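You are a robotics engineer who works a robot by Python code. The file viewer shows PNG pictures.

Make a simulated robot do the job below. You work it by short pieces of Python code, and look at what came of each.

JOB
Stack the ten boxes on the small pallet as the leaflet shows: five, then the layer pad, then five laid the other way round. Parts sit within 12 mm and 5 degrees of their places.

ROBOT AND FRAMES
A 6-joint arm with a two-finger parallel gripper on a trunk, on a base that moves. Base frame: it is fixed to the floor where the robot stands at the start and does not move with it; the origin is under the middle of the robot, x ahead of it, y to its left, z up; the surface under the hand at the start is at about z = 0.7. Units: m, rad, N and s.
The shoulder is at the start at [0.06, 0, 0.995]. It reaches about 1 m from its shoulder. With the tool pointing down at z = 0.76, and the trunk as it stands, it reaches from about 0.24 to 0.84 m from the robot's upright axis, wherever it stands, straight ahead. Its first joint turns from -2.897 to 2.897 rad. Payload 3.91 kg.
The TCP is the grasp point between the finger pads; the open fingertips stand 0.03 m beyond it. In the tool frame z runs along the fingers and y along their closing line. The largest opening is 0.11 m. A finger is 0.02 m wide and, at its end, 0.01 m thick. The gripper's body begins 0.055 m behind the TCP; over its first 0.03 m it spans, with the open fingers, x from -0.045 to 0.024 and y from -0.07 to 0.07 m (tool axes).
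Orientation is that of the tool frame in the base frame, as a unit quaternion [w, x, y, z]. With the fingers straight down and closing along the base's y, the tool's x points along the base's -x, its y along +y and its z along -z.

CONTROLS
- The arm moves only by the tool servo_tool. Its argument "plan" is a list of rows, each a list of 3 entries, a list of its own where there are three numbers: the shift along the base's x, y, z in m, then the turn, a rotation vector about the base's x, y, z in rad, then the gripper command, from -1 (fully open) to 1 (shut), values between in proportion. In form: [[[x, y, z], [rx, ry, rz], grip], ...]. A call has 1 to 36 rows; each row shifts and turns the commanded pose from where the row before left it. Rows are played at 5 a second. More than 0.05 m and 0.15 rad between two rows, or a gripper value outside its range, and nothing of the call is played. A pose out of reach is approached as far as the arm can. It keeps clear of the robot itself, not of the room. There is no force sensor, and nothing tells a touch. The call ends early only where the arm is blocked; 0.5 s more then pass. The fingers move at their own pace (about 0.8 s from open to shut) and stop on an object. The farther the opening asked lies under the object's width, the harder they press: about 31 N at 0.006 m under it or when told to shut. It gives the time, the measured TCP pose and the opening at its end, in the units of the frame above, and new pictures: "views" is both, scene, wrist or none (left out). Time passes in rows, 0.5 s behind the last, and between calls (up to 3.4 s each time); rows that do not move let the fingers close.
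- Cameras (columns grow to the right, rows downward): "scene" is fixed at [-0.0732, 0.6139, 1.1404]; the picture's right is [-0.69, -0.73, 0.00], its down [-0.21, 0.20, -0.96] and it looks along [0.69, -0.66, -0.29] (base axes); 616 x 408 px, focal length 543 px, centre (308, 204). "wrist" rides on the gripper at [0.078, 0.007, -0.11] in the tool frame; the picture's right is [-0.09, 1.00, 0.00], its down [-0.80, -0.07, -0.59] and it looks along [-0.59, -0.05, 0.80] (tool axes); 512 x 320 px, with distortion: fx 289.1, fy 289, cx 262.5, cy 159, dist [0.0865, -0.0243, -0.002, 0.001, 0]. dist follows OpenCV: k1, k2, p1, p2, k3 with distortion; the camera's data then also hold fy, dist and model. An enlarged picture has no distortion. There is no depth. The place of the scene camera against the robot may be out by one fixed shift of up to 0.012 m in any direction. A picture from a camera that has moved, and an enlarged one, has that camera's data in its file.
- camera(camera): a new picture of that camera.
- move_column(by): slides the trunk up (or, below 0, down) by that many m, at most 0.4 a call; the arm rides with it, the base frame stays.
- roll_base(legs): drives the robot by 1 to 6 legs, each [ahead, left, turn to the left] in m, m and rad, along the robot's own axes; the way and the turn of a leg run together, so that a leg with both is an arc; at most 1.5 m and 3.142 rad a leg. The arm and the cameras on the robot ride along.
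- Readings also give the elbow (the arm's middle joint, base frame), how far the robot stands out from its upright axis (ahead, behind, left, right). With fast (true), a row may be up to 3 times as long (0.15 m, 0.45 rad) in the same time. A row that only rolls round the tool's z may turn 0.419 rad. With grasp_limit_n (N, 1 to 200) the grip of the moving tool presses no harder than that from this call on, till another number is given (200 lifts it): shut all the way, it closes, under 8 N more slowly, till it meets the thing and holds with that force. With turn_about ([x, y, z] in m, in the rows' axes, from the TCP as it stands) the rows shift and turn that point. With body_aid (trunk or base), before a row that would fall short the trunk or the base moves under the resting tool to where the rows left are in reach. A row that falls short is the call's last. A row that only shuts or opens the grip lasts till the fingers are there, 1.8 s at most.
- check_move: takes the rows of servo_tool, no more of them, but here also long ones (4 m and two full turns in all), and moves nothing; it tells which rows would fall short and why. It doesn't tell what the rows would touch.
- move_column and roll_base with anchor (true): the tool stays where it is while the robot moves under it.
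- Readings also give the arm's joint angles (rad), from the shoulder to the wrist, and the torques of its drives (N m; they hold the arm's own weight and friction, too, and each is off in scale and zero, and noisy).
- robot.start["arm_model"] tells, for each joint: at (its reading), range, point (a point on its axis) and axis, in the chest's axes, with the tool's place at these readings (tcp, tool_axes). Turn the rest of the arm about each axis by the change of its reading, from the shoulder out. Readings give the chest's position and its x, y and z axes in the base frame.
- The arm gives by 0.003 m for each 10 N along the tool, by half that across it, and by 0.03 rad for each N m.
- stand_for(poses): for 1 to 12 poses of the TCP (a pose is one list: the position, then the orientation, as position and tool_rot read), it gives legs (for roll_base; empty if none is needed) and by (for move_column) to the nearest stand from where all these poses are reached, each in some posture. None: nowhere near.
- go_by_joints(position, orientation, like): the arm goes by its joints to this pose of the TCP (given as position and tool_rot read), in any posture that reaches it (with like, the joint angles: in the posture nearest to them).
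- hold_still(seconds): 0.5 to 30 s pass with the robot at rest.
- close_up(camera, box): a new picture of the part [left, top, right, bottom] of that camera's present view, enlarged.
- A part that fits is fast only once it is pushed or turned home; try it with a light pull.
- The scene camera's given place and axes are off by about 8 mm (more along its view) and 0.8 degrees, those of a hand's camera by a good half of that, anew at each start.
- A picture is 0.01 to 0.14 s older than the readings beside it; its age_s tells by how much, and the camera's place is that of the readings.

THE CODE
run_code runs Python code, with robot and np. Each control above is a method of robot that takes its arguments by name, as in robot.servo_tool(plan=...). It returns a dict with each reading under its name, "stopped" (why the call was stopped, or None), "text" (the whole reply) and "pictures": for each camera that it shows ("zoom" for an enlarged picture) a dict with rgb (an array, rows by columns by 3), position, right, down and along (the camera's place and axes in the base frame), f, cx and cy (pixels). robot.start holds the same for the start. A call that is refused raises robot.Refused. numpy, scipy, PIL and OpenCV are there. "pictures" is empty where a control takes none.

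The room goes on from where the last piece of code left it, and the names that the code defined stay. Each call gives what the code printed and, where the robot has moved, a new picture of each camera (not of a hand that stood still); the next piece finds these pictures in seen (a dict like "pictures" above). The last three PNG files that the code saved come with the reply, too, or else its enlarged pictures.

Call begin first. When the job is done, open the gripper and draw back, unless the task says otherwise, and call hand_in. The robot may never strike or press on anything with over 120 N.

Request:
begin()

```text
The code runs in /workdir/runs/start0.
time: 0.0
position: [0.3361, -0.3539, 1.0505]
tool_rot: [-0.001, 0.0, 1.0, 0.001]
width: 0.11
joint angles: [0.764, 0.384, 0.0, 1.492, 0.0, 1.265, -0.764]
joint torques: [0.21, -13.7, -0.13, -9.48, -0.71, -0.06, -0.12]
elbow: [0.1415, -0.0818, 1.4128]
trunk travel left (down, up): [-0.41, 0.13]
robot x, y, heading: [-0.0007, -0.0024, 0.003]
stands out: [0.434, 0.28, 0.28, 0.425]
chest position: [0.0004, -0.0021, 0.9943]
chest axes: [[1.0, 0.0, -0.0004], [0.0, 1.0, 0.001], [0.0004, -0.001, 1.0]]
at 0 s; pictures: scene, wrist
```

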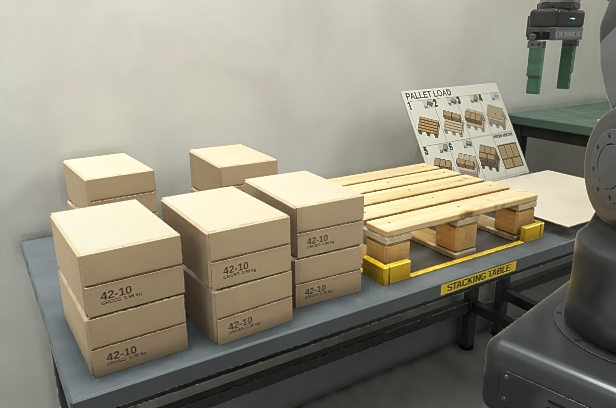

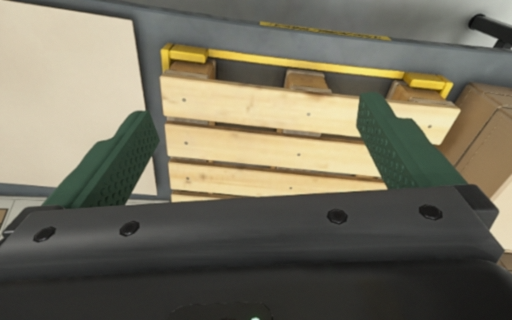

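```python
for k,v in robot.start.items():
    if k!='pictures': print(k, v)
for k,p in robot.start['pictures'].items():
    print(k,{a:b for a,b in p.items() if a!='rgb'})
r=robot.close_up(camera='scene', box=[395,75,540,190])
from PIL import Image
Image.fromarray(r['pictures']['zoom']['rgb']).save('leaf.png')
print(r['text'])
```

```text
stopped None
text time: 0.0
position: [0.3361, -0.3539, 1.0505]
tool_rot: [-0.001, 0.0, 1.0, 0.001]
width: 0.11
joint angles: [0.764, 0.384, 0.0, 1.492, 0.0, 1.265, -0.764]
joint torques: [0.21, -13.7, -0.13, -9.48, -0.71, -0.06, -0.12]
elbow: [0.1415, -0.0818, 1.4128]
trunk travel left (down, up): [-0.41, 0.13]
robot x, y, heading: [-0.0007, -0.0024, 0.003]
stands out: [0.434, 0.28, 0.28, 0.425]
chest position: [0.0004, -0.0021, 0.9943]
chest axes: [[1.0, 0.0, -0.0004], [0.0, 1.0, 0.001], [0.0004, -0.001, 1.0]]
time 0.0
position [0.3361, -0.3539, 1.0505]
tool_rot [-0.001, 0.0, 1.0, 0.001]
width 0.11
joint angles [0.764, 0.384, 0.0, 1.492, 0.0, 1.265, -0.764]
joint torques [0.21, -13.7, -0.13, -9.48, -0.71, -0.06, -0.12]
elbow [0.1415, -0.0818, 1.4128]
trunk travel left (down, up) [-0.41, 0.13]
robot x, y, heading [-0.0007, -0.0024, 0.003]
stands out [0.434, 0.28, 0.28, 0.425]
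chest position [0.0004, -0.0021, 0.9943]
chest axes [[1.0, 0.0, -0.0004], [0.0, 1.0, 0.001], [0.0004, -0.001, 1.0]]
arm_model {'at': [0.76376, 0.38467, 0.0, 1.49226, -0.00017, 1.26484, -0.76358], 'range': [[-2.86234, 2.86234], [-1.46608, 2.05949], [0.0, 0.0], [0.03491, 2.6529], [-2.86234, 2.86234], [-2.00713, 2.00713], [-3.00197, 3.00197]], 'point': [[0.0597, 0.0008, -0.1799], [0.0596, 0.001, 0.0001], [0.0945, -0.0324, 0.1198], [0.1425, -0.0781, 0.4176], [0.211, -0.1438, 0.3353], [0.3346, -0.3523, 0.2618], [0.3346, -0.3524, 0.1918]], 'axis': [[0.0004, -0.001, -1.0], [0.6916, 0.7223, -0.0004], [0.0, 0.0, 0.0], [0.6916, 0.7223, -0.0004], [0.6888, -0.6598, -0.3004], [0.6916, 0.7223, -0.0006], [0.0003, -0.001, -1.0]], 'slides': [False, False, False, False, False, False, False], 'tcp': [0.3346, -0.3525, 0.0568], 'tool_axes': [[-1.0, 0.0001, -0.0003], [0.0001, 1.0, -0.001], [0.0003, -0.001, -1.0]]}
scene {'position': array([-0.0732,  0.6139,  1.1404]), 'right': array([-0.6877, -0.726 ,  0.    ]), 'down': array([-0.2109,  0.1998, -0.9569]), 'along': array([ 0.6947, -0.6581, -0.2905]), 'f': 543.2, 'cx': 308.0, 'cy': 204.0, 'age_s': 0.022}
wrist {'position': array([ 0.2571, -0.3484,  1.1599]), 'right': array([ 8.690e-02,  9.962e-01, -7.000e-04]), 'down': array([ 0.8013, -0.0694,  0.5943]), 'along': array([ 0.592 , -0.0522, -0.8043]), 'f': 289.1, 'cx': 262.5, 'cy': 159.0, 'fy': 289.0, 'dist': array([ 0.0865, -0.0243, -0.002 ,  0.001 ,  0.    ]), 'model': 'radial', 'age_s': 0.02}
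3.55 times; it has an f, cx and cy of its own
at 0 s; pictures: leaf.png
```

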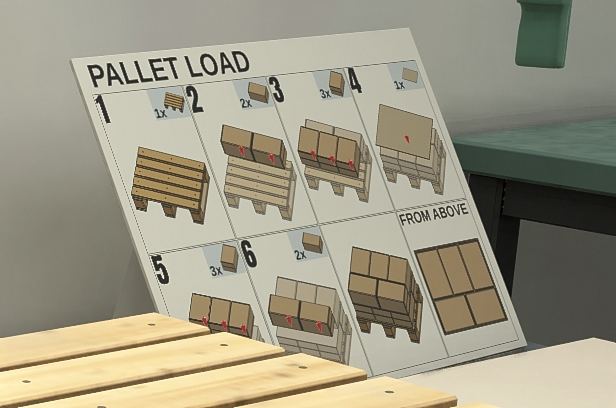

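```python
def zoom(cam,box,name):
    r=robot.close_up(camera=cam, box=box)
    p=r['pictures']['zoom']
    Image.fromarray(p['rgb']).save(name)
    return p
z1=zoom('scene',[400,85,490,145],'a.png')
z2=zoom('scene',[30,130,380,390],'b.png')
z3=zoom('scene',[330,140,616,310],'c.png')
```

```text
at 0 s; pictures: a.png, b.png, c.png
```

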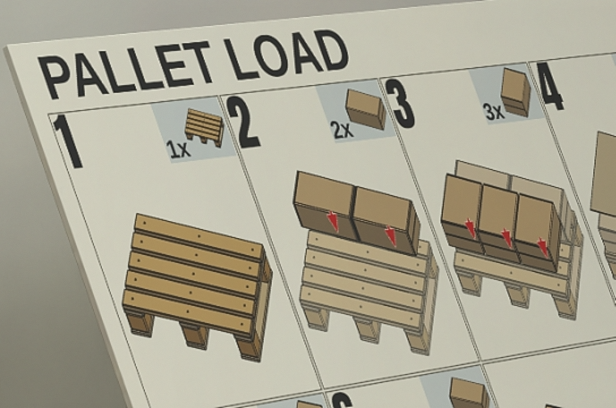

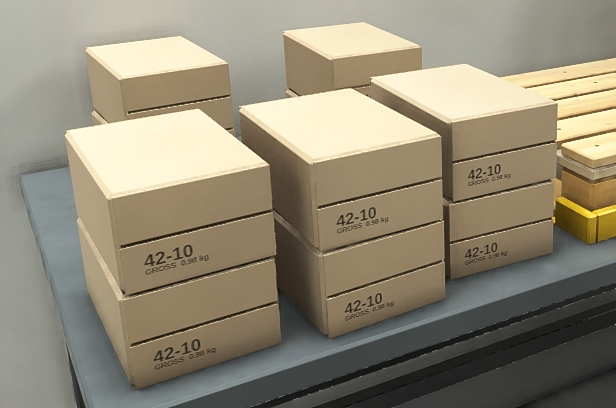

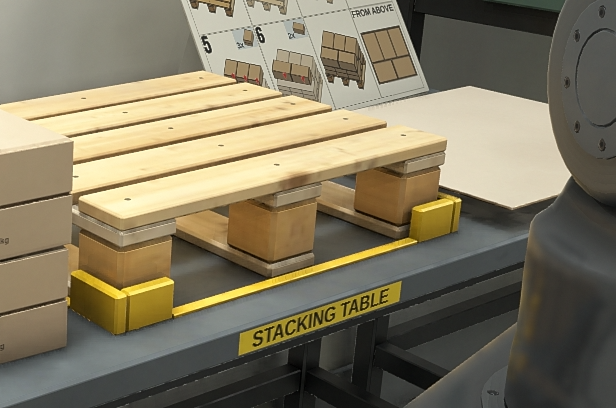

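```python
import cv2
from scipy.spatial.transform import Rotation as Rot
np.set_printoptions(precision=4,suppress=True)
def Kmat(p): return np.array([[p['f'],0,p['cx']],[0,p.get('fy',p['f']),p['cy']],[0,0,1.]])
def Rcam(p): return np.stack([p['right'],p['down'],p['along']],1)
def ray(p,u,v):
    if 'dist' in p and p['dist'] is not None:
        x,y=cv2.undistortPoints(np.array([[[u,v]]],float),Kmat(p),np.array(p['dist']))[0,0]
    else:
        x=(u-p['cx'])/p['f'];y=(v-p['cy'])/p.get('fy',p['f'])
    d=Rcam(p)@np.array([x,y,1.]);return d/np.linalg.norm(d)
def onz(p,u,v,z):
    d=ray(p,u,v);o=np.array(p['position']);return o+d*(z-o[2])/d[2]
def proj(p,X):
    X=np.atleast_2d(np.array(X,float));c=(X-p['position'])@Rcam(p)
    dist=np.array(p['dist']) if 'dist' in p and p['dist'] is not None else np.zeros(5)
    return cv2.projectPoints(c,np.zeros(3),np.zeros(3),Kmat(p),dist)[0][:,0]
def tri(obs):
    A=np.zeros((3,3));b=np.zeros(3)
    for p,u,v in obs:
        d=ray(p,u,v);M=np.eye(3)-np.outer(d,d);A+=M;b+=M@p['position']
    X=np.linalg.solve(A,b)
    return X,[np.round(proj(p,X)[0]-[u,v],1) for p,u,v in obs]
S0=robot.start['pictures']['scene'];W0=robot.start['pictures']['wrist']
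print('table edge', onz(S0,20,240,.7),onz(S0,70,405,.7),onz(S0,400,303,.7),onz(S0,570,245,.7))
print('box bottoms',[onz(S0,*uv,.7) for uv in [(96,377),(188,349),(219,343),(293,319),(301,308),(361,289)]])
print('pallet corner',tri([(S0,387,226),(W0,460,108)]),tri([(S0,537,195),(W0,161,76)]))
print('pad',[onz(W0,*uv,.7) for uv in [(132,20),(157,194)]], [onz(S0,*uv,.7) for uv in [(568,227),(548,170)]])
print('yellow',onz(S0,389,283,.7),onz(S0,543,235,.7))
print('leaflet',onz(S0,529,173,.7))
print({a:b for a,b in z1.items() if a!='rgb'})
```

```text
table edge [1.2276 0.2904 0.7   ] [0.554  0.4321 0.7   ] [ 0.4381 -0.0915  0.7   ] [ 0.3482 -0.592   0.7   ]
box bottoms [array([0.5897, 0.3837, 0.7   ]), array([0.5644, 0.2554, 0.7   ]), array([0.5466, 0.2124, 0.7   ]), array([0.5244, 0.0818, 0.7   ]), array([0.5434, 0.0463, 0.7   ]), array([ 0.5216, -0.084 ,  0.7   ])]
pallet corner (array([ 0.4683, -0.1048,  0.8191]), [array([7.1, 6.6]), array([ 5.4, 11.8])]) (array([ 0.3781, -0.4741,  0.8309]), [array([3.7, 1.1]), array([3.6, 6. ])])
pad [array([ 0.3342, -0.5425,  0.7   ]), array([ 0.6694, -0.6122,  0.7   ])] [array([ 0.4012, -0.7127,  0.7   ]), array([ 0.6984, -1.2794,  0.7   ])]
yellow [ 0.5023 -0.1418  0.7   ] [ 0.4183 -0.6122  0.7   ]
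leaflet [ 0.7239 -1.1875  0.7   ]
{'position': array([-0.0732,  0.6139,  1.1404]), 'right': array([-0.6877, -0.726 ,  0.    ]), 'down': array([-0.2109,  0.1998, -0.9569]), 'along': array([ 0.6947, -0.6581, -0.2905]), 'f': 3693.5, 'cx': -623.6, 'cy': 809.2, 'age_s': 0.022}
at 0 s; pictures: none, as the robot has not moved
```

```python
def q2R(q): return Rot.from_quat([q[1],q[2],q[3],q[0]])
def R2q(R):
    q=R.as_quat();return [q[3],q[0],q[1],q[2]]
R0=Rot.from_quat([0,1,0,0])
def ori(yaw=0,pitch=0,roll=0):
    # degrees; pitch about base y (before yaw), roll about base x
    return Rot.from_euler('z',yaw,degrees=True)*Rot.from_euler('y',pitch,degrees=True)*Rot.from_euler('x',roll,degrees=True)*R0
ST={'r':robot.start,'g':-1}
def upd(r):
    ST['r']=r;return r
def cur(): return np.array(ST['r']['position']),q2R(ST['r']['tool_rot'])
def rows(p0,Ra,p1,Rb,g,step=0.04,astep=0.12):
    d=np.array(p1)-p0;rv=(Rb*Ra.inv()).as_rotvec()
    n=max(1,int(np.ceil(max(np.linalg.norm(d)/step,np.linalg.norm(rv)/astep))))
    return [[list(map(float,d/n)),list(map(float,rv/n)),float(g)] for _ in range(n)]
def brief(r):
    R=q2R(r['tool_rot']);e=(R*R0.inv()).as_euler('ZYX',degrees=True)
    print('t',r['time'],'p',r['position'],'ypr',np.round(e,2),'w',r['width'],'stop',r['stopped'],'q',r['joint angles'])
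def play(plan,views=None,**kw):
    while plan:
        a,plan=plan[:36],plan[36:]
        k=dict(kw)
        if views and not plan:k['views']=views
        r=upd(robot.servo_tool(plan=a,**k))
        if r['stopped']:
            print('STOPPED',r['text']);break
    return r
def go(p=None,R=None,g=None,step=0.04,astep=0.12,views=None,quiet=False,**kw):
    p0,Ra=cur()
    if p is None:p=p0
    if R is None:R=Ra
    if g is not None:ST['g']=g
    r=play(rows(p0,Ra,p,R,ST['g'],step,astep),views,**kw)
    if not quiet:brief(r)
    return r
def save(p,name,s=1):
    im=Image.fromarray(p['rgb'])
    if s!=1:im=im.resize((int(im.width*s),int(im.height*s)),Image.BICUBIC)
    im.save(name)
r=go([0.40,-0.35,1.25],ori(0,10),views='both')
print(r['text'])
V={'W0':W0,'S0':S0,'W1':r['pictures']['wrist']}
```

```text
t 2.4 p [0.4006, -0.3518, 1.2526] ypr [-0.02 10.1  -0.23] w 0.11 stop None q [0.625, 0.468, 0.0, 0.838, -0.115, 1.972, -0.661]
time: 2.4
position: [0.4006, -0.3518, 1.2526]
tool_rot: [-0.088, 0.0, 0.996, -0.002]
width: 0.11
joint angles: [0.625, 0.468, 0.0, 0.838, -0.115, 1.972, -0.661]
joint torques: [0.32, -16.47, -0.11, -10.38, -0.8, 0.09, -0.16]
elbow: [0.1811, -0.0873, 1.4006]
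joints allow a turn about the tool's z of: [3.665, -2.269]
trunk travel left (down, up): [-0.41, 0.13]
robot x, y, heading: [-0.0007, -0.0024, 0.003]
stands out: [0.525, 0.28, 0.28, 0.422]
chest position: [0.0007, -0.0021, 0.9943]
chest axes: [[1.0, 0.0, -0.0007], [0.0, 1.0, 0.001], [0.0007, -0.001, 1.0]]
at 2 s; pictures: scene, wrist
```

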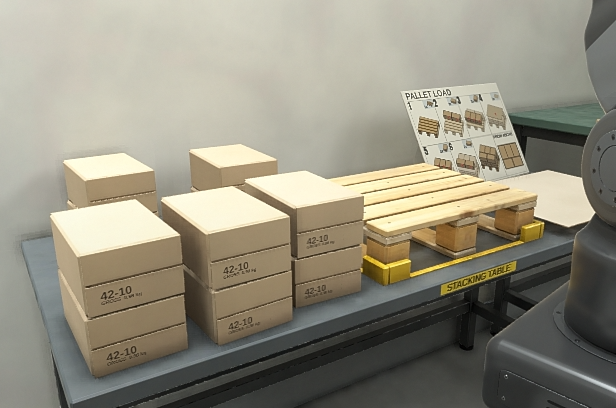

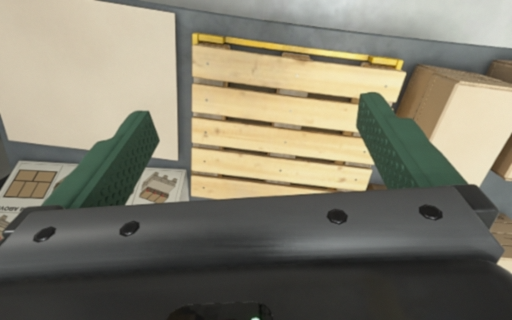

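```python
r=go([0.48,-0.38,1.22],ori(-90,0),views='wrist');V['W2']=r['pictures']['wrist']
r=go([0.52,-0.38,1.22],ori(-179,20),views='both');V['W3']=r['pictures']['wrist']
save(V['W2'],'a.png',2);save(V['W3'],'b.png',2)
```

```text
t 5.9 p [0.4794, -0.3781, 1.2178] ypr [-90.08   0.16  -0.  ] w 0.11 stop None q [0.618, 0.592, 0.0, 0.719, 0.0, 1.831, 0.955]
t 9.2 p [0.5196, -0.3791, 1.2202] ypr [-178.94   19.81    0.07] w 0.11 stop None q [0.654, 0.531, 0.0, 0.801, 0.213, 1.536, 2.489]
at 9 s; pictures: scene, wrist, a.png, b.png
```

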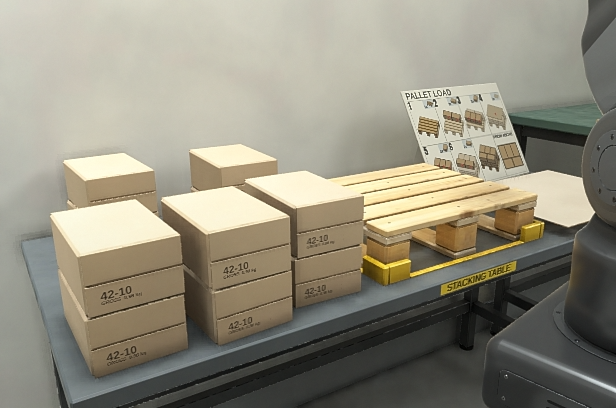

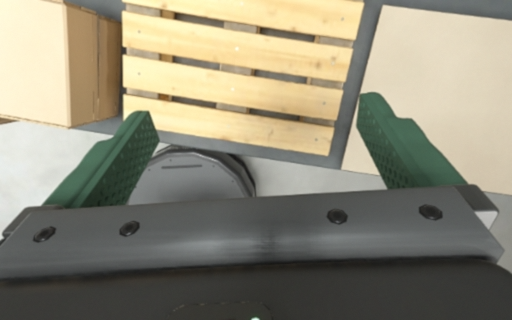

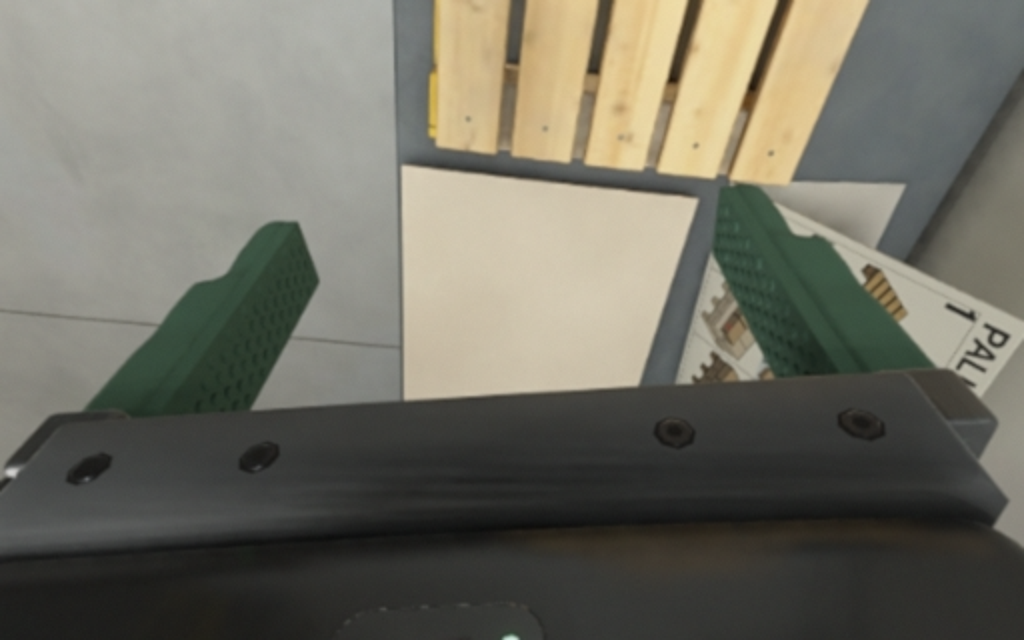

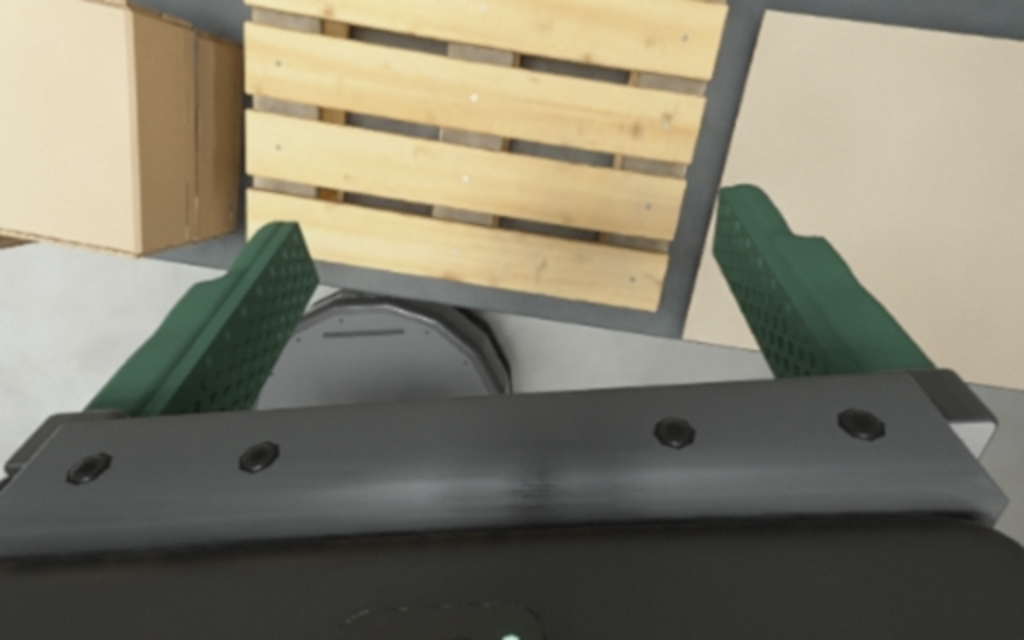

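```python
import time,pickle
def mosaic(cam='wrist',box=(0,0,512,214),nx=3,ny=2,s=3):
    l,t,rr,b=box;tiles=[]
    w=(rr-l)/nx;h=(b-t)/ny
    W,H=(512,320) if cam=='wrist' else (616,408)
    for j in range(ny):
        for i in range(nx):
            bx=[max(0,l+i*w-5),max(0,t+j*h-4),min(W,l+(i+1)*w+5),min(H,t+(j+1)*h+4)]
            tiles.append(robot.close_up(camera=cam,box=[int(round(x)) for x in bx])['pictures']['zoom'])
    f0,cx0,cy0=(289.1,262.5,159) if cam=='wrist' else (543.2,308,204)
    f=f0*s;cx=(cx0-l)*s;cy=(cy0-t)*s
    Wo,Ho=int((rr-l)*s),int((b-t)*s)
    acc=np.zeros((Ho,Wo,3));wt=np.zeros((Ho,Wo))
    out=dict(position=tiles[0]['position'],right=tiles[0]['right'],down=tiles[0]['down'],along=tiles[0]['along'],f=f,cx=cx,cy=cy)
    for p in tiles:
        Hm=Kmat(out)@Rcam(out).T@Rcam(p)@np.linalg.inv(Kmat(p))
        im=cv2.warpPerspective(p['rgb'].astype(np.float32),Hm,(Wo,Ho),flags=cv2.INTER_LINEAR,borderMode=cv2.BORDER_REPLICATE)
        hh,ww=p['rgb'].shape[:2]
        m=np.minimum.outer(np.minimum(np.arange(hh),np.arange(hh)[::-1]),np.minimum(np.arange(ww),np.arange(ww)[::-1])).clip(0,15).astype(np.float32)
        m=cv2.warpPerspective(m,Hm,(Wo,Ho))
        acc+=im*m[...,None];wt+=m
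    out['rgb']=(acc/np.maximum(wt,1e-6)[...,None]).clip(0,255).astype(np.uint8)
    out['tool']=(np.array(ST['r']['position']),np.array(ST['r']['tool_rot']))
    out['tiles']=[{a:b for a,b in p.items() if a!='rgb'} for p in tiles]
    return out
t0=time.time()
r=go([0.60,-0.30,1.20],ori(-175,25))
M={}
M['a']=mosaic();save(M['a'],'a.png')
print(time.time()-t0, M['a']['tiles'][:2])
print(robot.hold_still(seconds=0.5)['text'])
```

```text
t 10.3 p [0.6006, -0.3004, 1.2013] ypr [-175.04   24.62    0.14] w 0.11 stop None q [0.478, 0.539, 0.0, 0.857, 0.229, 1.379, 2.574]
6.1077046394348145 [{'position': array([ 0.6243, -0.3052,  1.3336]), 'right': array([ 0.0047, -0.9994, -0.0359]), 'down': array([-0.9786, -0.012 ,  0.2056]), 'along': array([-0.2059,  0.0342, -0.978 ]), 'f': 848.8, 'cx': 745.2, 'cy': 452.6, 'age_s': 0.025}, {'position': array([ 0.6243, -0.3052,  1.3336]), 'right': array([ 0.0047, -0.9994, -0.0359]), 'down': array([-0.9786, -0.012 ,  0.2056]), 'along': array([-0.2059,  0.0342, -0.978 ]), 'f': 831.5, 'cx': 274.4, 'cy': 450.9, 'age_s': 0.025}]
time: 10.8
position: [0.6006, -0.3005, 1.2013]
tool_rot: [-0.009, 0.976, 0.043, 0.213]
width: 0.11
joint angles: [0.478, 0.539, 0.0, 0.857, 0.229, 1.379, 2.574]
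joint torques: [0.32, -18.69, -0.32, -11.04, -0.43, -0.48, -0.13]
elbow: [0.2166, -0.0825, 1.3908]
trunk travel left (down, up): [-0.41, 0.13]
robot x, y, heading: [-0.0007, -0.0024, 0.003]
stands out: [0.64, 0.28, 0.28, 0.374]
chest position: [0.0009, -0.0006, 0.9943]
chest axes: [[1.0, 0.0, -0.001], [0.0, 1.0, 0.0009], [0.001, -0.0009, 1.0]]
at 11 s; pictures: scene, wrist, a.png
```

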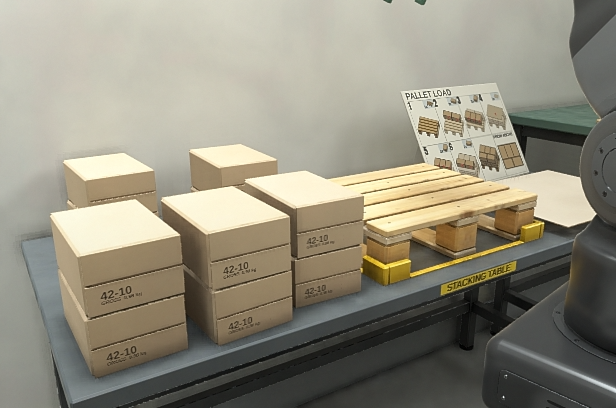

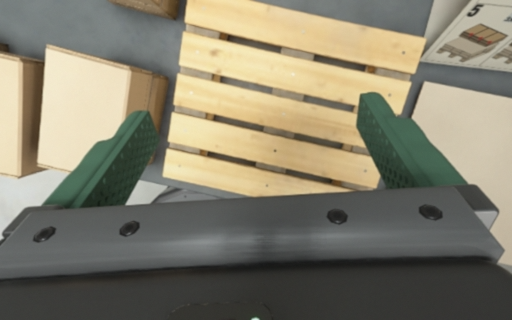

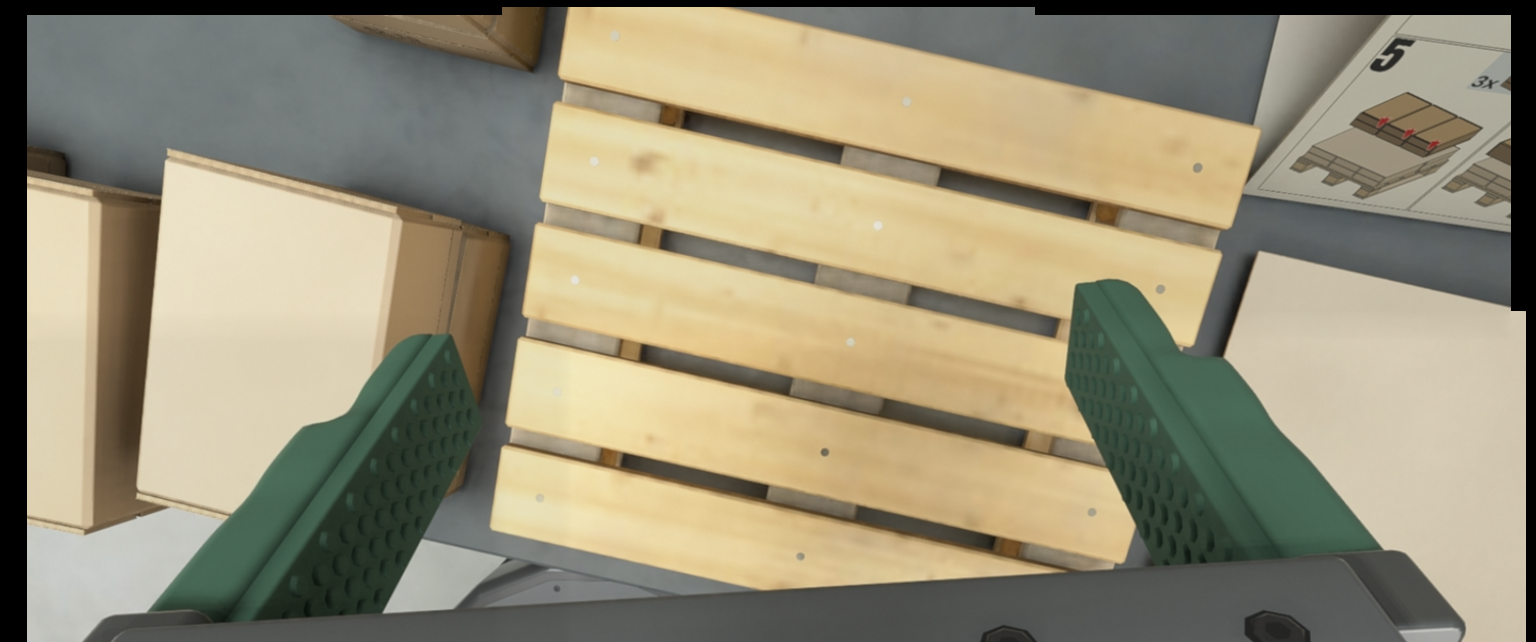

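```python
r=go([0.56,-0.33,1.17],ori(-90,20));M['b']=mosaic();save(M['b'],'a.png')
r=go([0.47,-0.29,1.12],ori(-5,10));M['c']=mosaic();save(M['c'],'b.png')
r=go([0.56,-0.33,1.12],ori(85,10));M['d']=mosaic();save(M['d'],'c.png')
```

```text
t 13.9 p [0.5596, -0.3275, 1.1687] ypr [-89.63  20.2    0.23] w 0.11 stop None q [0.578, 0.778, 0.0, 0.525, 0.328, 2.009, 1.103]
t 17.3 p [0.4687, -0.2925, 1.1226] ypr [-5.21 10.09 -0.35] w 0.11 stop None q [0.461, 0.522, 0.0, 1.11, -0.072, 1.669, -0.37]
t 20.6 p [0.5603, -0.3294, 1.1188] ypr [85.4  10.09  0.41] w 0.11 stop None q [0.417, 0.648, 0.0, 0.942, -0.168, 1.499, -1.897]
at 21 s; pictures: scene, wrist, a.png, b.png, c.png
```

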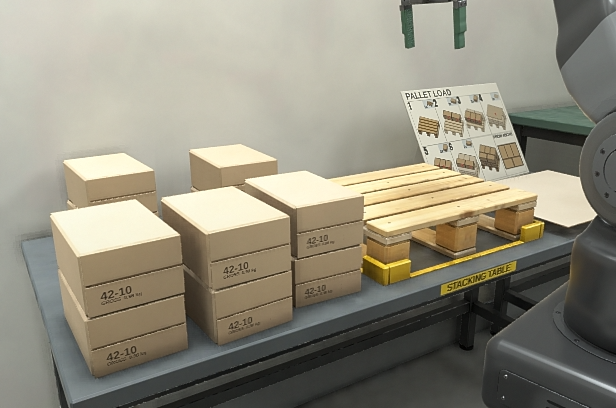

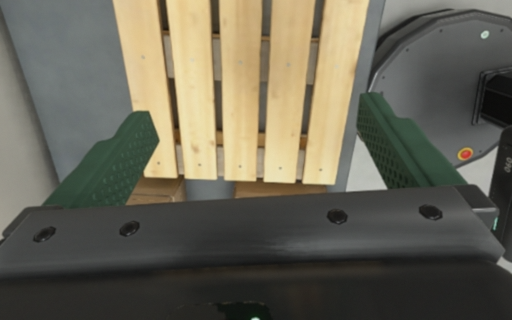

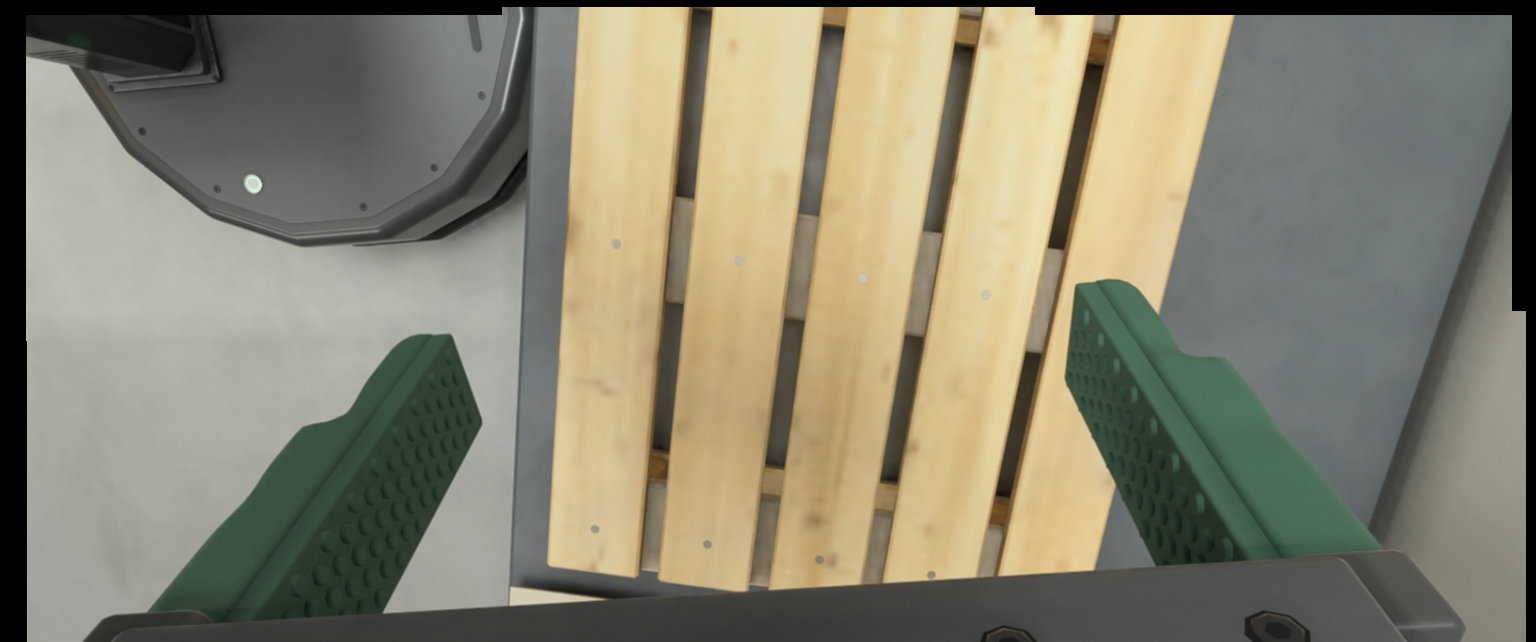

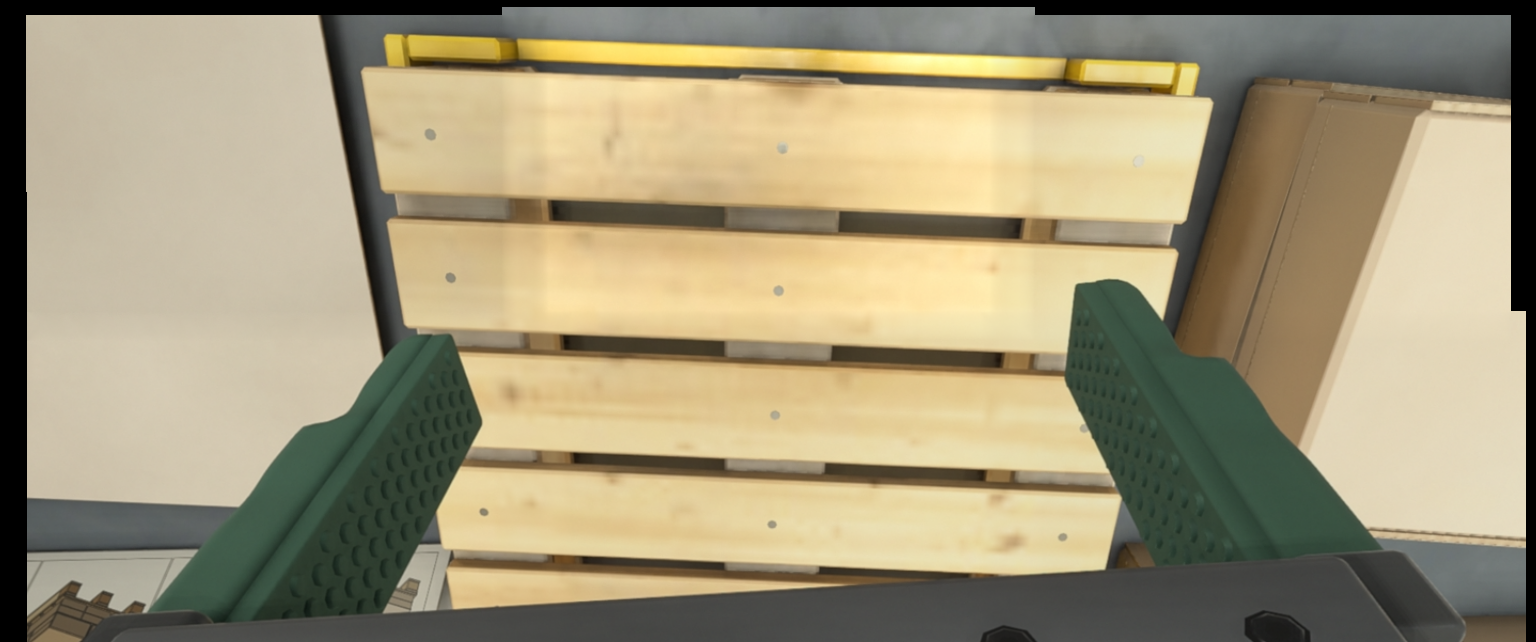

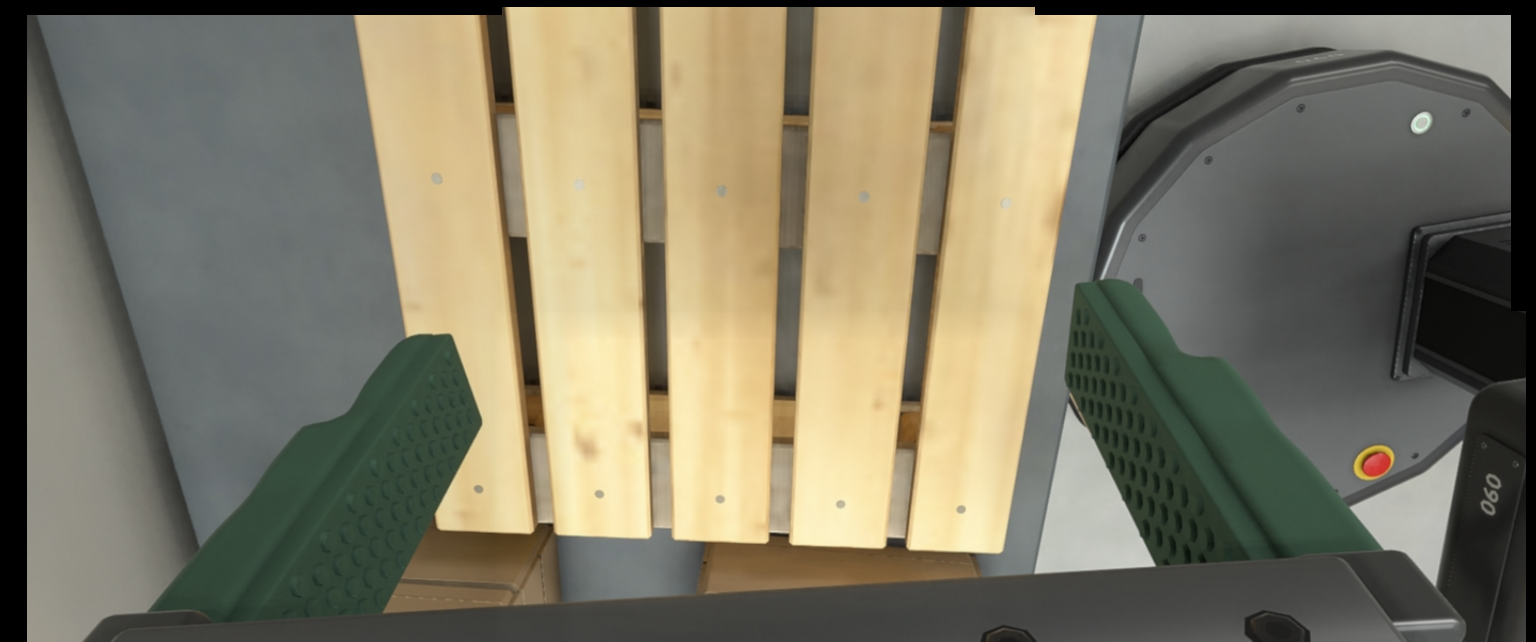

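```python
from scipy.optimize import least_squares
N={'a':{(4,2):(615,36),(4,1):(907,102),(4,0):(1197,168),(3,2):(594,161),(3,1):(877,225),(3,0):(1160,289),(2,2):(574,280),(2,1):(850,342),(1,2):(556,392),(1,1):(824,452),(1,0):(1091,512),(0,2):(539,498),(0,1):(800,556)},
'b':{(0,1):(616,243),(1,1):(739,261),(2,1):(863,278),(3,1):(985,295),(0,0):(594,529),(1,0):(707,544),(2,0):(819,559),(3,0):(931,574)},
'c':{(0,0):(430,134),(0,1):(782,148),(0,2):(1138,160),(1,0):(450,277),(1,1):(778,290),(2,1):(775,414),(2,2):(1084,428),(3,0):(483,512),(3,1):(772,524),(3,2):(1062,537)},
'd':{(4,1):(436,178),(3,1):(579,184),(2,1):(721,190),(1,1):(864,197),(0,1):(1006,203),(4,2):(478,489),(3,2):(599,494),(2,2):(720,499),(1,2):(840,504),(0,2):(961,509)}}
def corr(p,d):
    # d: rotation(3), shift(3) in the camera's axes
    q=dict(p);R=Rcam(p);q['position']=np.array(p['position'])+R@d[3:6]
    R2=R@Rot.from_rotvec(d[:3]).as_matrix();q['right'],q['down'],q['along']=R2.T
    return q
def nail(g,ij):
    c=g[:3];th=g[3];ex=np.array([np.cos(th),np.sin(th),0]);ey=np.array([-np.sin(th),np.cos(th),0])
    return c+ex*g[4]*(ij[0]-2)+ey*g[5]*(ij[1]-1)
keys=list(N)
def res(x):
    g=x[:6];d=x[6:12];out=[]
    for n,k in enumerate(keys):
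        e=x[12+6*n:18+6*n]
        p=corr(corr(M[k],d),e)
        for ij,uv in N[k].items(): out+=list((proj(p,nail(g,ij))[0]-uv)/0.7)
        out+=list(e[:3]/0.002)+list(e[3:]/0.0007)
    out+=list(d[:3]/0.006)+list(d[3:]/0.004)
    return np.array(out)
x0=np.r_[0.55,-0.3,0.8,-0.1,0.06,0.15,np.zeros(6+6*len(keys))]
s=least_squares(res,x0);print(s.cost,len(s.fun));print(s.x.reshape(-1,6));print(np.degrees(s.x[3]))
print(np.sqrt(np.diag(np.linalg.inv(s.jac.T@s.jac)))[:12])
for ij in [(0,1),(1,1),(3,1),(3,0),(3,2)]:
    print(ij,tri([(M[k],*N[k][ij]) for k in keys if ij in N[k]]))
for k in keys:
    p=M[k];Rt=q2R(p['tool'][1]).as_matrix()
    print(Rt.T@(p['position']-p['tool'][0]),Rt.T@p['along'])
```

```text
10.695542066182458 112
[[ 0.5945 -0.3268  0.7922 -0.2091  0.0706  0.1733]
 [-0.0014 -0.0037 -0.0032  0.0045  0.0012  0.0015]
 [ 0.0007  0.0002 -0.0012  0.0001 -0.0003  0.0001]
 [-0.0007  0.0001 -0.0005 -0.0001  0.0002  0.0001]
 [ 0.0002 -0.001   0.0008  0.0001  0.0001 -0.0004]
 [-0.0003  0.0003  0.0006  0.0001  0.      0.0003]]
-11.978173154117615
[0.0008 0.0006 0.0055 0.0054 0.0007 0.0017 0.0021 0.0026 0.005  0.001
 0.0017 0.0034]
(0, 1) (array([ 0.4547, -0.2966,  0.7826]), [array([3.2, 0.4]), array([4.4, 4.5]), array([ 6.2, -2. ]), array([3.4, 2.7])])
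(1, 1) (array([ 0.525 , -0.3117,  0.7827]), [array([3.6, 0.2]), array([4.5, 3.6]), array([ 5.4, -1.2]), array([4.6, 2.4])])
(3, 1) (array([ 0.666 , -0.3419,  0.7827]), [array([3.4, 0. ]), array([4.3, 3.4]), array([ 3.7, -0.8]), array([5.4, 2.8])])
(3, 0) (array([ 0.6274, -0.5128,  0.7861]), [array([0.9, 2.1]), array([1.9, 2.7]), array([ 3.9, -0.9])])
(3, 2) (array([ 0.704 , -0.1699,  0.7832]), [array([ 3.9, -1.6]), array([2.6, 0.2]), array([2., 1.])])
[ 0.0762  0.0071 -0.1106] [-0.5912 -0.0539  0.8048]
[ 0.0782  0.006  -0.1104] [-0.5914 -0.0507  0.8047]
[ 0.0775  0.0078 -0.1094] [-0.5916 -0.0532  0.8045]
[ 0.0788  0.0071 -0.1096] [-0.593  -0.0543  0.8034]
at 21 s; pictures: none, as the robot has not moved
```

```python
r=go([0.56,-0.33,1.10],ori(-12,0))
r=go([0.50,-0.33,0.93],ori(-12,0));M['e']=mosaic();save(M['e'],'a.png')
r=go([0.50,-0.33,1.1],ori(-12,0))
r=go([0.36,-0.22,1.20],ori(-12,0));M['f']=mosaic();save(M['f'],'b.png')
r=go([0.38,-0.50,1.12],ori(-12,0));M['g']=mosaic();save(M['g'],'c.png')
```

```text
t 24.1 p [0.5602, -0.3289, 1.0991] ypr [-12.17  -0.13  -0.1 ] w 0.11 stop None q [0.473, 0.686, 0.0, 0.895, -0.002, 1.557, -0.257]
t 25.6 p [0.5002, -0.3299, 0.9278] ypr [-12.29  -0.01  -0.11] w 0.11 stop None q [0.522, 0.733, 0.0, 1.33, -0.002, 1.075, -0.309]
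t 27.0 p [0.4998, -0.3316, 1.1017] ypr [-12.29  -0.01  -0.11] w 0.11 stop None q [0.524, 0.565, 0.0, 1.077, -0.002, 1.496, -0.311]
t 28.7 p [0.3607, -0.2184, 1.203] ypr [-11.71  -0.25  -0.2 ] w 0.11 stop None q [0.45, 0.119, 0.0, 1.372, -0.002, 1.648, -0.244]
t 30.8 p [0.378, -0.501, 1.1171] ypr [-11.71   0.04   0.34] w 0.11 stop None q [0.894, 0.668, 0.0, 0.876, 0.003, 1.6, -0.689]
at 31 s; pictures: scene, wrist, a.png, b.png, c.png
```

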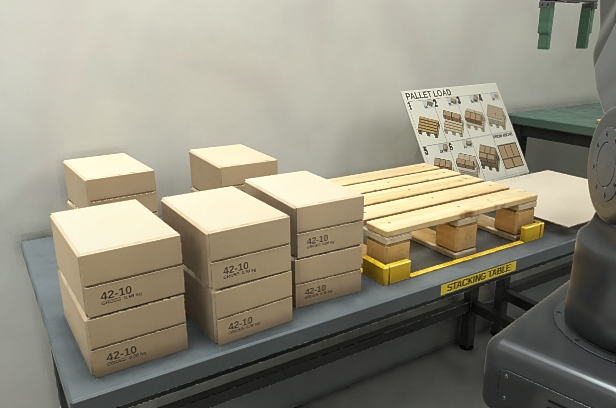

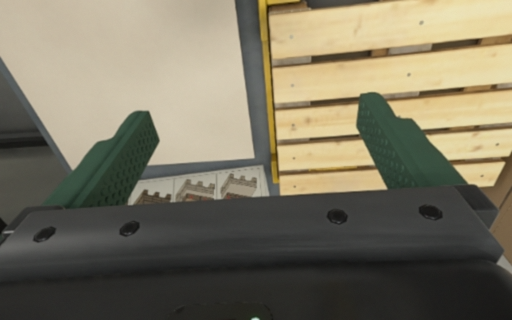

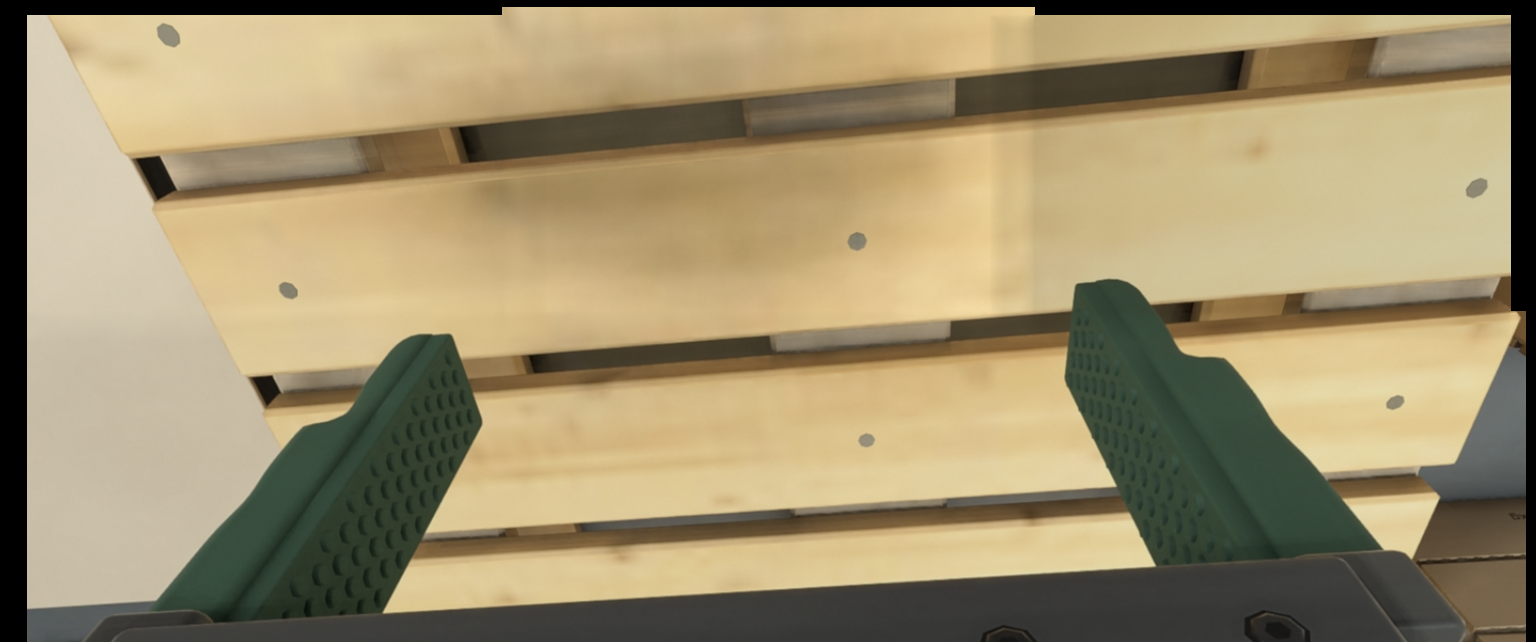

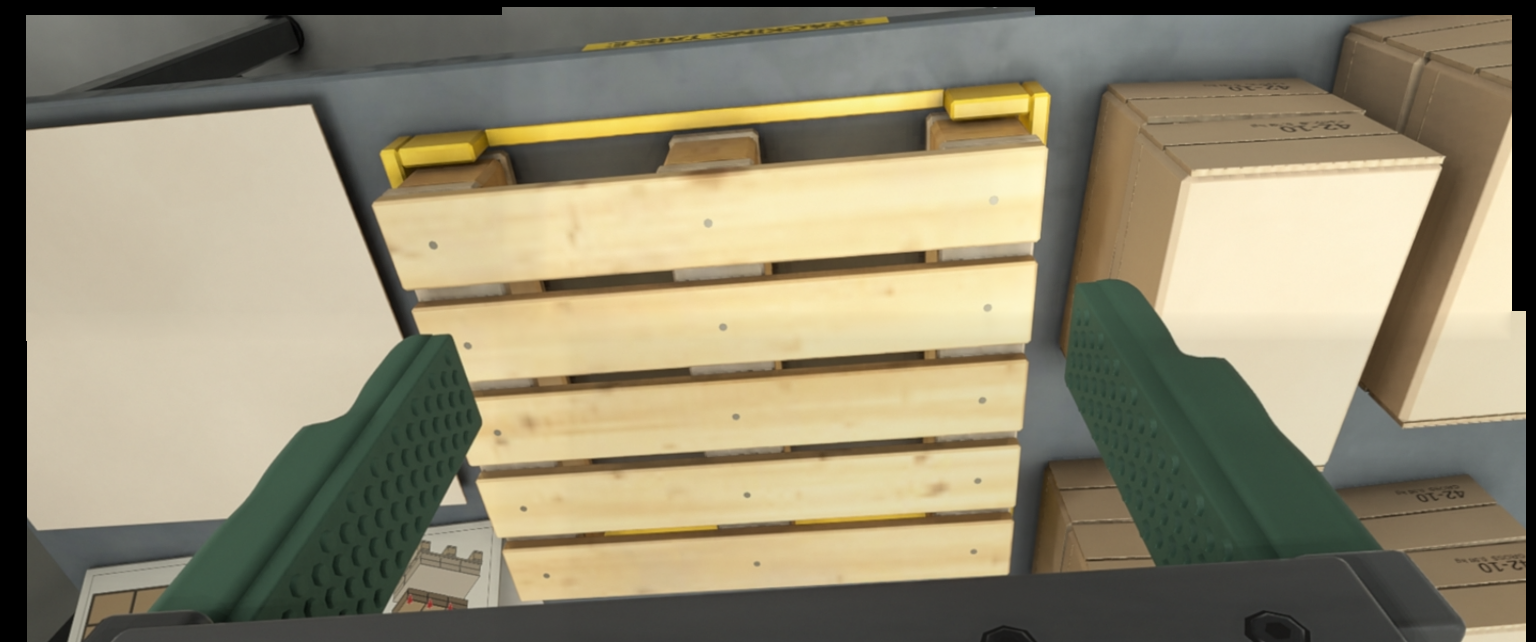

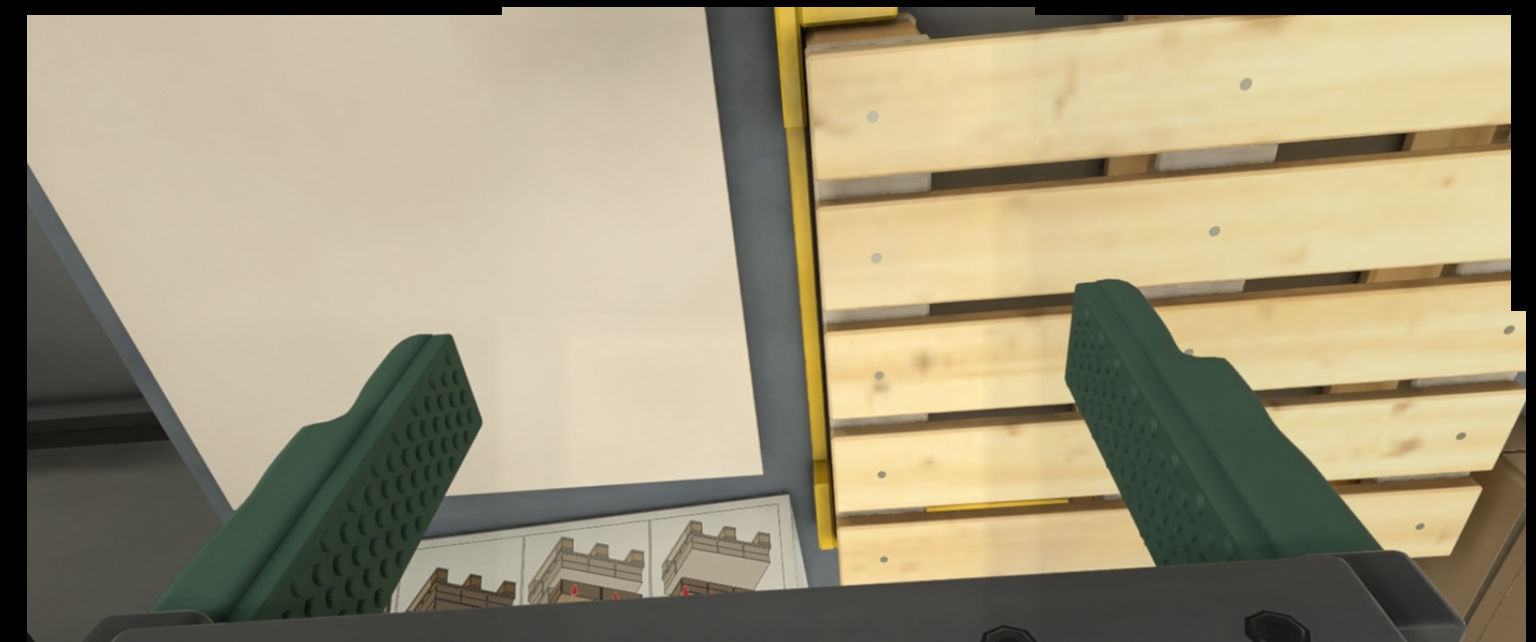

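```python
N['e']={(0,0):(168,35),(1,0):(288,290),(1,1):(857,241),(1,2):(1477,187),(2,1):(866,440),(2,2):(1395,402)}
N['f']={}
for i,row in enumerate([[(433,245),(708,223),(993,200)],[(467,345),(723,327),(987,307)],[(497,432),(736,416),(982,400)],[(523,508),(747,495),(977,481)],[(546,575),(757,563),(973,551)]]):
    for j,uv in enumerate(row):N['f'][(i,j)]=uv
N['g']={(0,0):(873,116),(1,0):(876,258),(2,0):(879,375),(3,0):(881,474),(4,0):(884,559),(0,1):(1245,84),(1,1):(1214,231),(2,2):(1509,330),(3,2):(1461,436),(4,2):(1420,526)}
keys=list(N)
def res(x):
    g=x[:6];d=x[6:12];out=[]
    for n,k in enumerate(keys):
        e=x[12+6*n:18+6*n]
        p=corr(corr(M[k],d),e)
        for ij,uv in N[k].items(): out+=list((proj(p,nail(g,ij))[0]-uv)/0.6)
        out+=list(e[:3]/0.002)+list(e[3:]/0.001)
    out+=list(d[:3]/0.006)+list(d[3:]/0.004)
    return np.array(out)
x0=np.r_[0.59,-0.33,0.79,-0.2,0.07,0.17,np.zeros(6+6*len(keys))]
s=least_squares(res,x0);print(s.cost,len(s.fun));print(s.x.reshape(-1,6));print(np.degrees(s.x[3]))
print(np.sqrt(np.diag(np.linalg.inv(s.jac.T@s.jac)))[:12])
G=s.x[:6];D=s.x[6:12]
C={k:corr(corr(M[k],D),s.x[12+6*n:18+6*n]) for n,k in enumerate(keys)}
TH=G[3];EX=np.array([np.cos(TH),np.sin(TH),0]);EY=np.array([-np.sin(TH),np.cos(TH),0]);O=np.r_[G[:2],0]
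def T(X): X=np.array(X)-O;return np.array([X@EX,X@EY,X[2]])
def B(t): return O+EX*t[0]+EY*t[1]+np.array([0,0,t[2]])
zp=G[2]
for k,uv in [('c',(362,68)),('c',(1213,99)),('f',(373,203)),('f',(1047,146)),('d',(437,529)),('d',(1003,552)),('a',(1261,128)),('a',(491,528)),('b',(548,566))]:
    print(k,T(onz(C[k],*uv,zp)))
X,e=tri([(C['a'],1258,251),(C['g'],763,474),(C['f'],465,503)]);print('pad far corner',T(X),e)
X,e=tri([(C['b'],511,587),(C['f'],312,104)]);print('pad near corner',T(X),e)
X,e=tri([(C['a'],1245,194),(C['g'],789,495),(C['c'],447,545)]);print('leaflet corner',T(X),e)
```

```text
23.160609807529063 192
[[ 0.5943 -0.3273  0.7953 -0.21    0.0705  0.173 ]
 [-0.0019 -0.0058 -0.0029  0.0055  0.0018 -0.0009]
 [ 0.0006  0.0009 -0.0008  0.0003 -0.0005  0.0001]
 [-0.0008  0.0003 -0.0003 -0.0003  0.0004  0.0003]
 [ 0.0001 -0.0012  0.0009 -0.0004  0.0005 -0.0002]
 [-0.0001  0.0004  0.0007 -0.     -0.      0.0005]
 [ 0.0009 -0.0007  0.0006  0.0007 -0.0009 -0.0004]
 [-0.0004  0.0004 -0.0018 -0.0002 -0.0002 -0.0005]
 [-0.0004 -0.0007  0.0003  0.0002  0.0008  0.0002]]
-12.034911709688929
[0.0007 0.0006 0.0031 0.0035 0.0002 0.0006 0.0013 0.002  0.0031 0.0008
 0.0014 0.0028]
c [-0.1693 -0.2012  0.7953]
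c [-0.1695  0.2021  0.7953]
f [-0.1696 -0.2009  0.7953]
f [-0.1701  0.2022  0.7953]
d [0.169  0.2014 0.7953]
d [-0.1699  0.2008  0.7953]
a [ 0.1694 -0.2017  0.7953]
a [-0.1682  0.2009  0.7953]
b [-0.1687 -0.2024  0.7953]
pad far corner [ 0.1136 -0.2532  0.7275] [array([0.5, 0.5]), array([-0.3, -0.2]), array([0.8, 0.4])]
pad near corner [-0.2138 -0.2541  0.7245] [array([ 0.3, -0.9]), array([-1.3,  0.2])]
leaflet corner [ 0.1488 -0.2386  0.7101] [array([-2.9,  1.3]), array([-1.8,  1.3]), array([0.3, 0.7])]
at 31 s; pictures: none, as the robot has not moved
```

```python
print(B([-0.05,-0.45,1.1]))
r=go(B([-0.08,-0.42,1.08]),ori(-12,-25));M['h']=mosaic();save(M['h'],'a.png')
```

```text
[ 0.4516 -0.7569  1.1   ]
t 32.4 p [0.4244, -0.7016, 1.0804] ypr [-12.34 -23.08   0.18] w 0.11 stop None q [1.091, 1.164, 0.0, 0.051, 0.307, 1.658, -0.808]
at 32 s; pictures: scene, wrist, a.png
```

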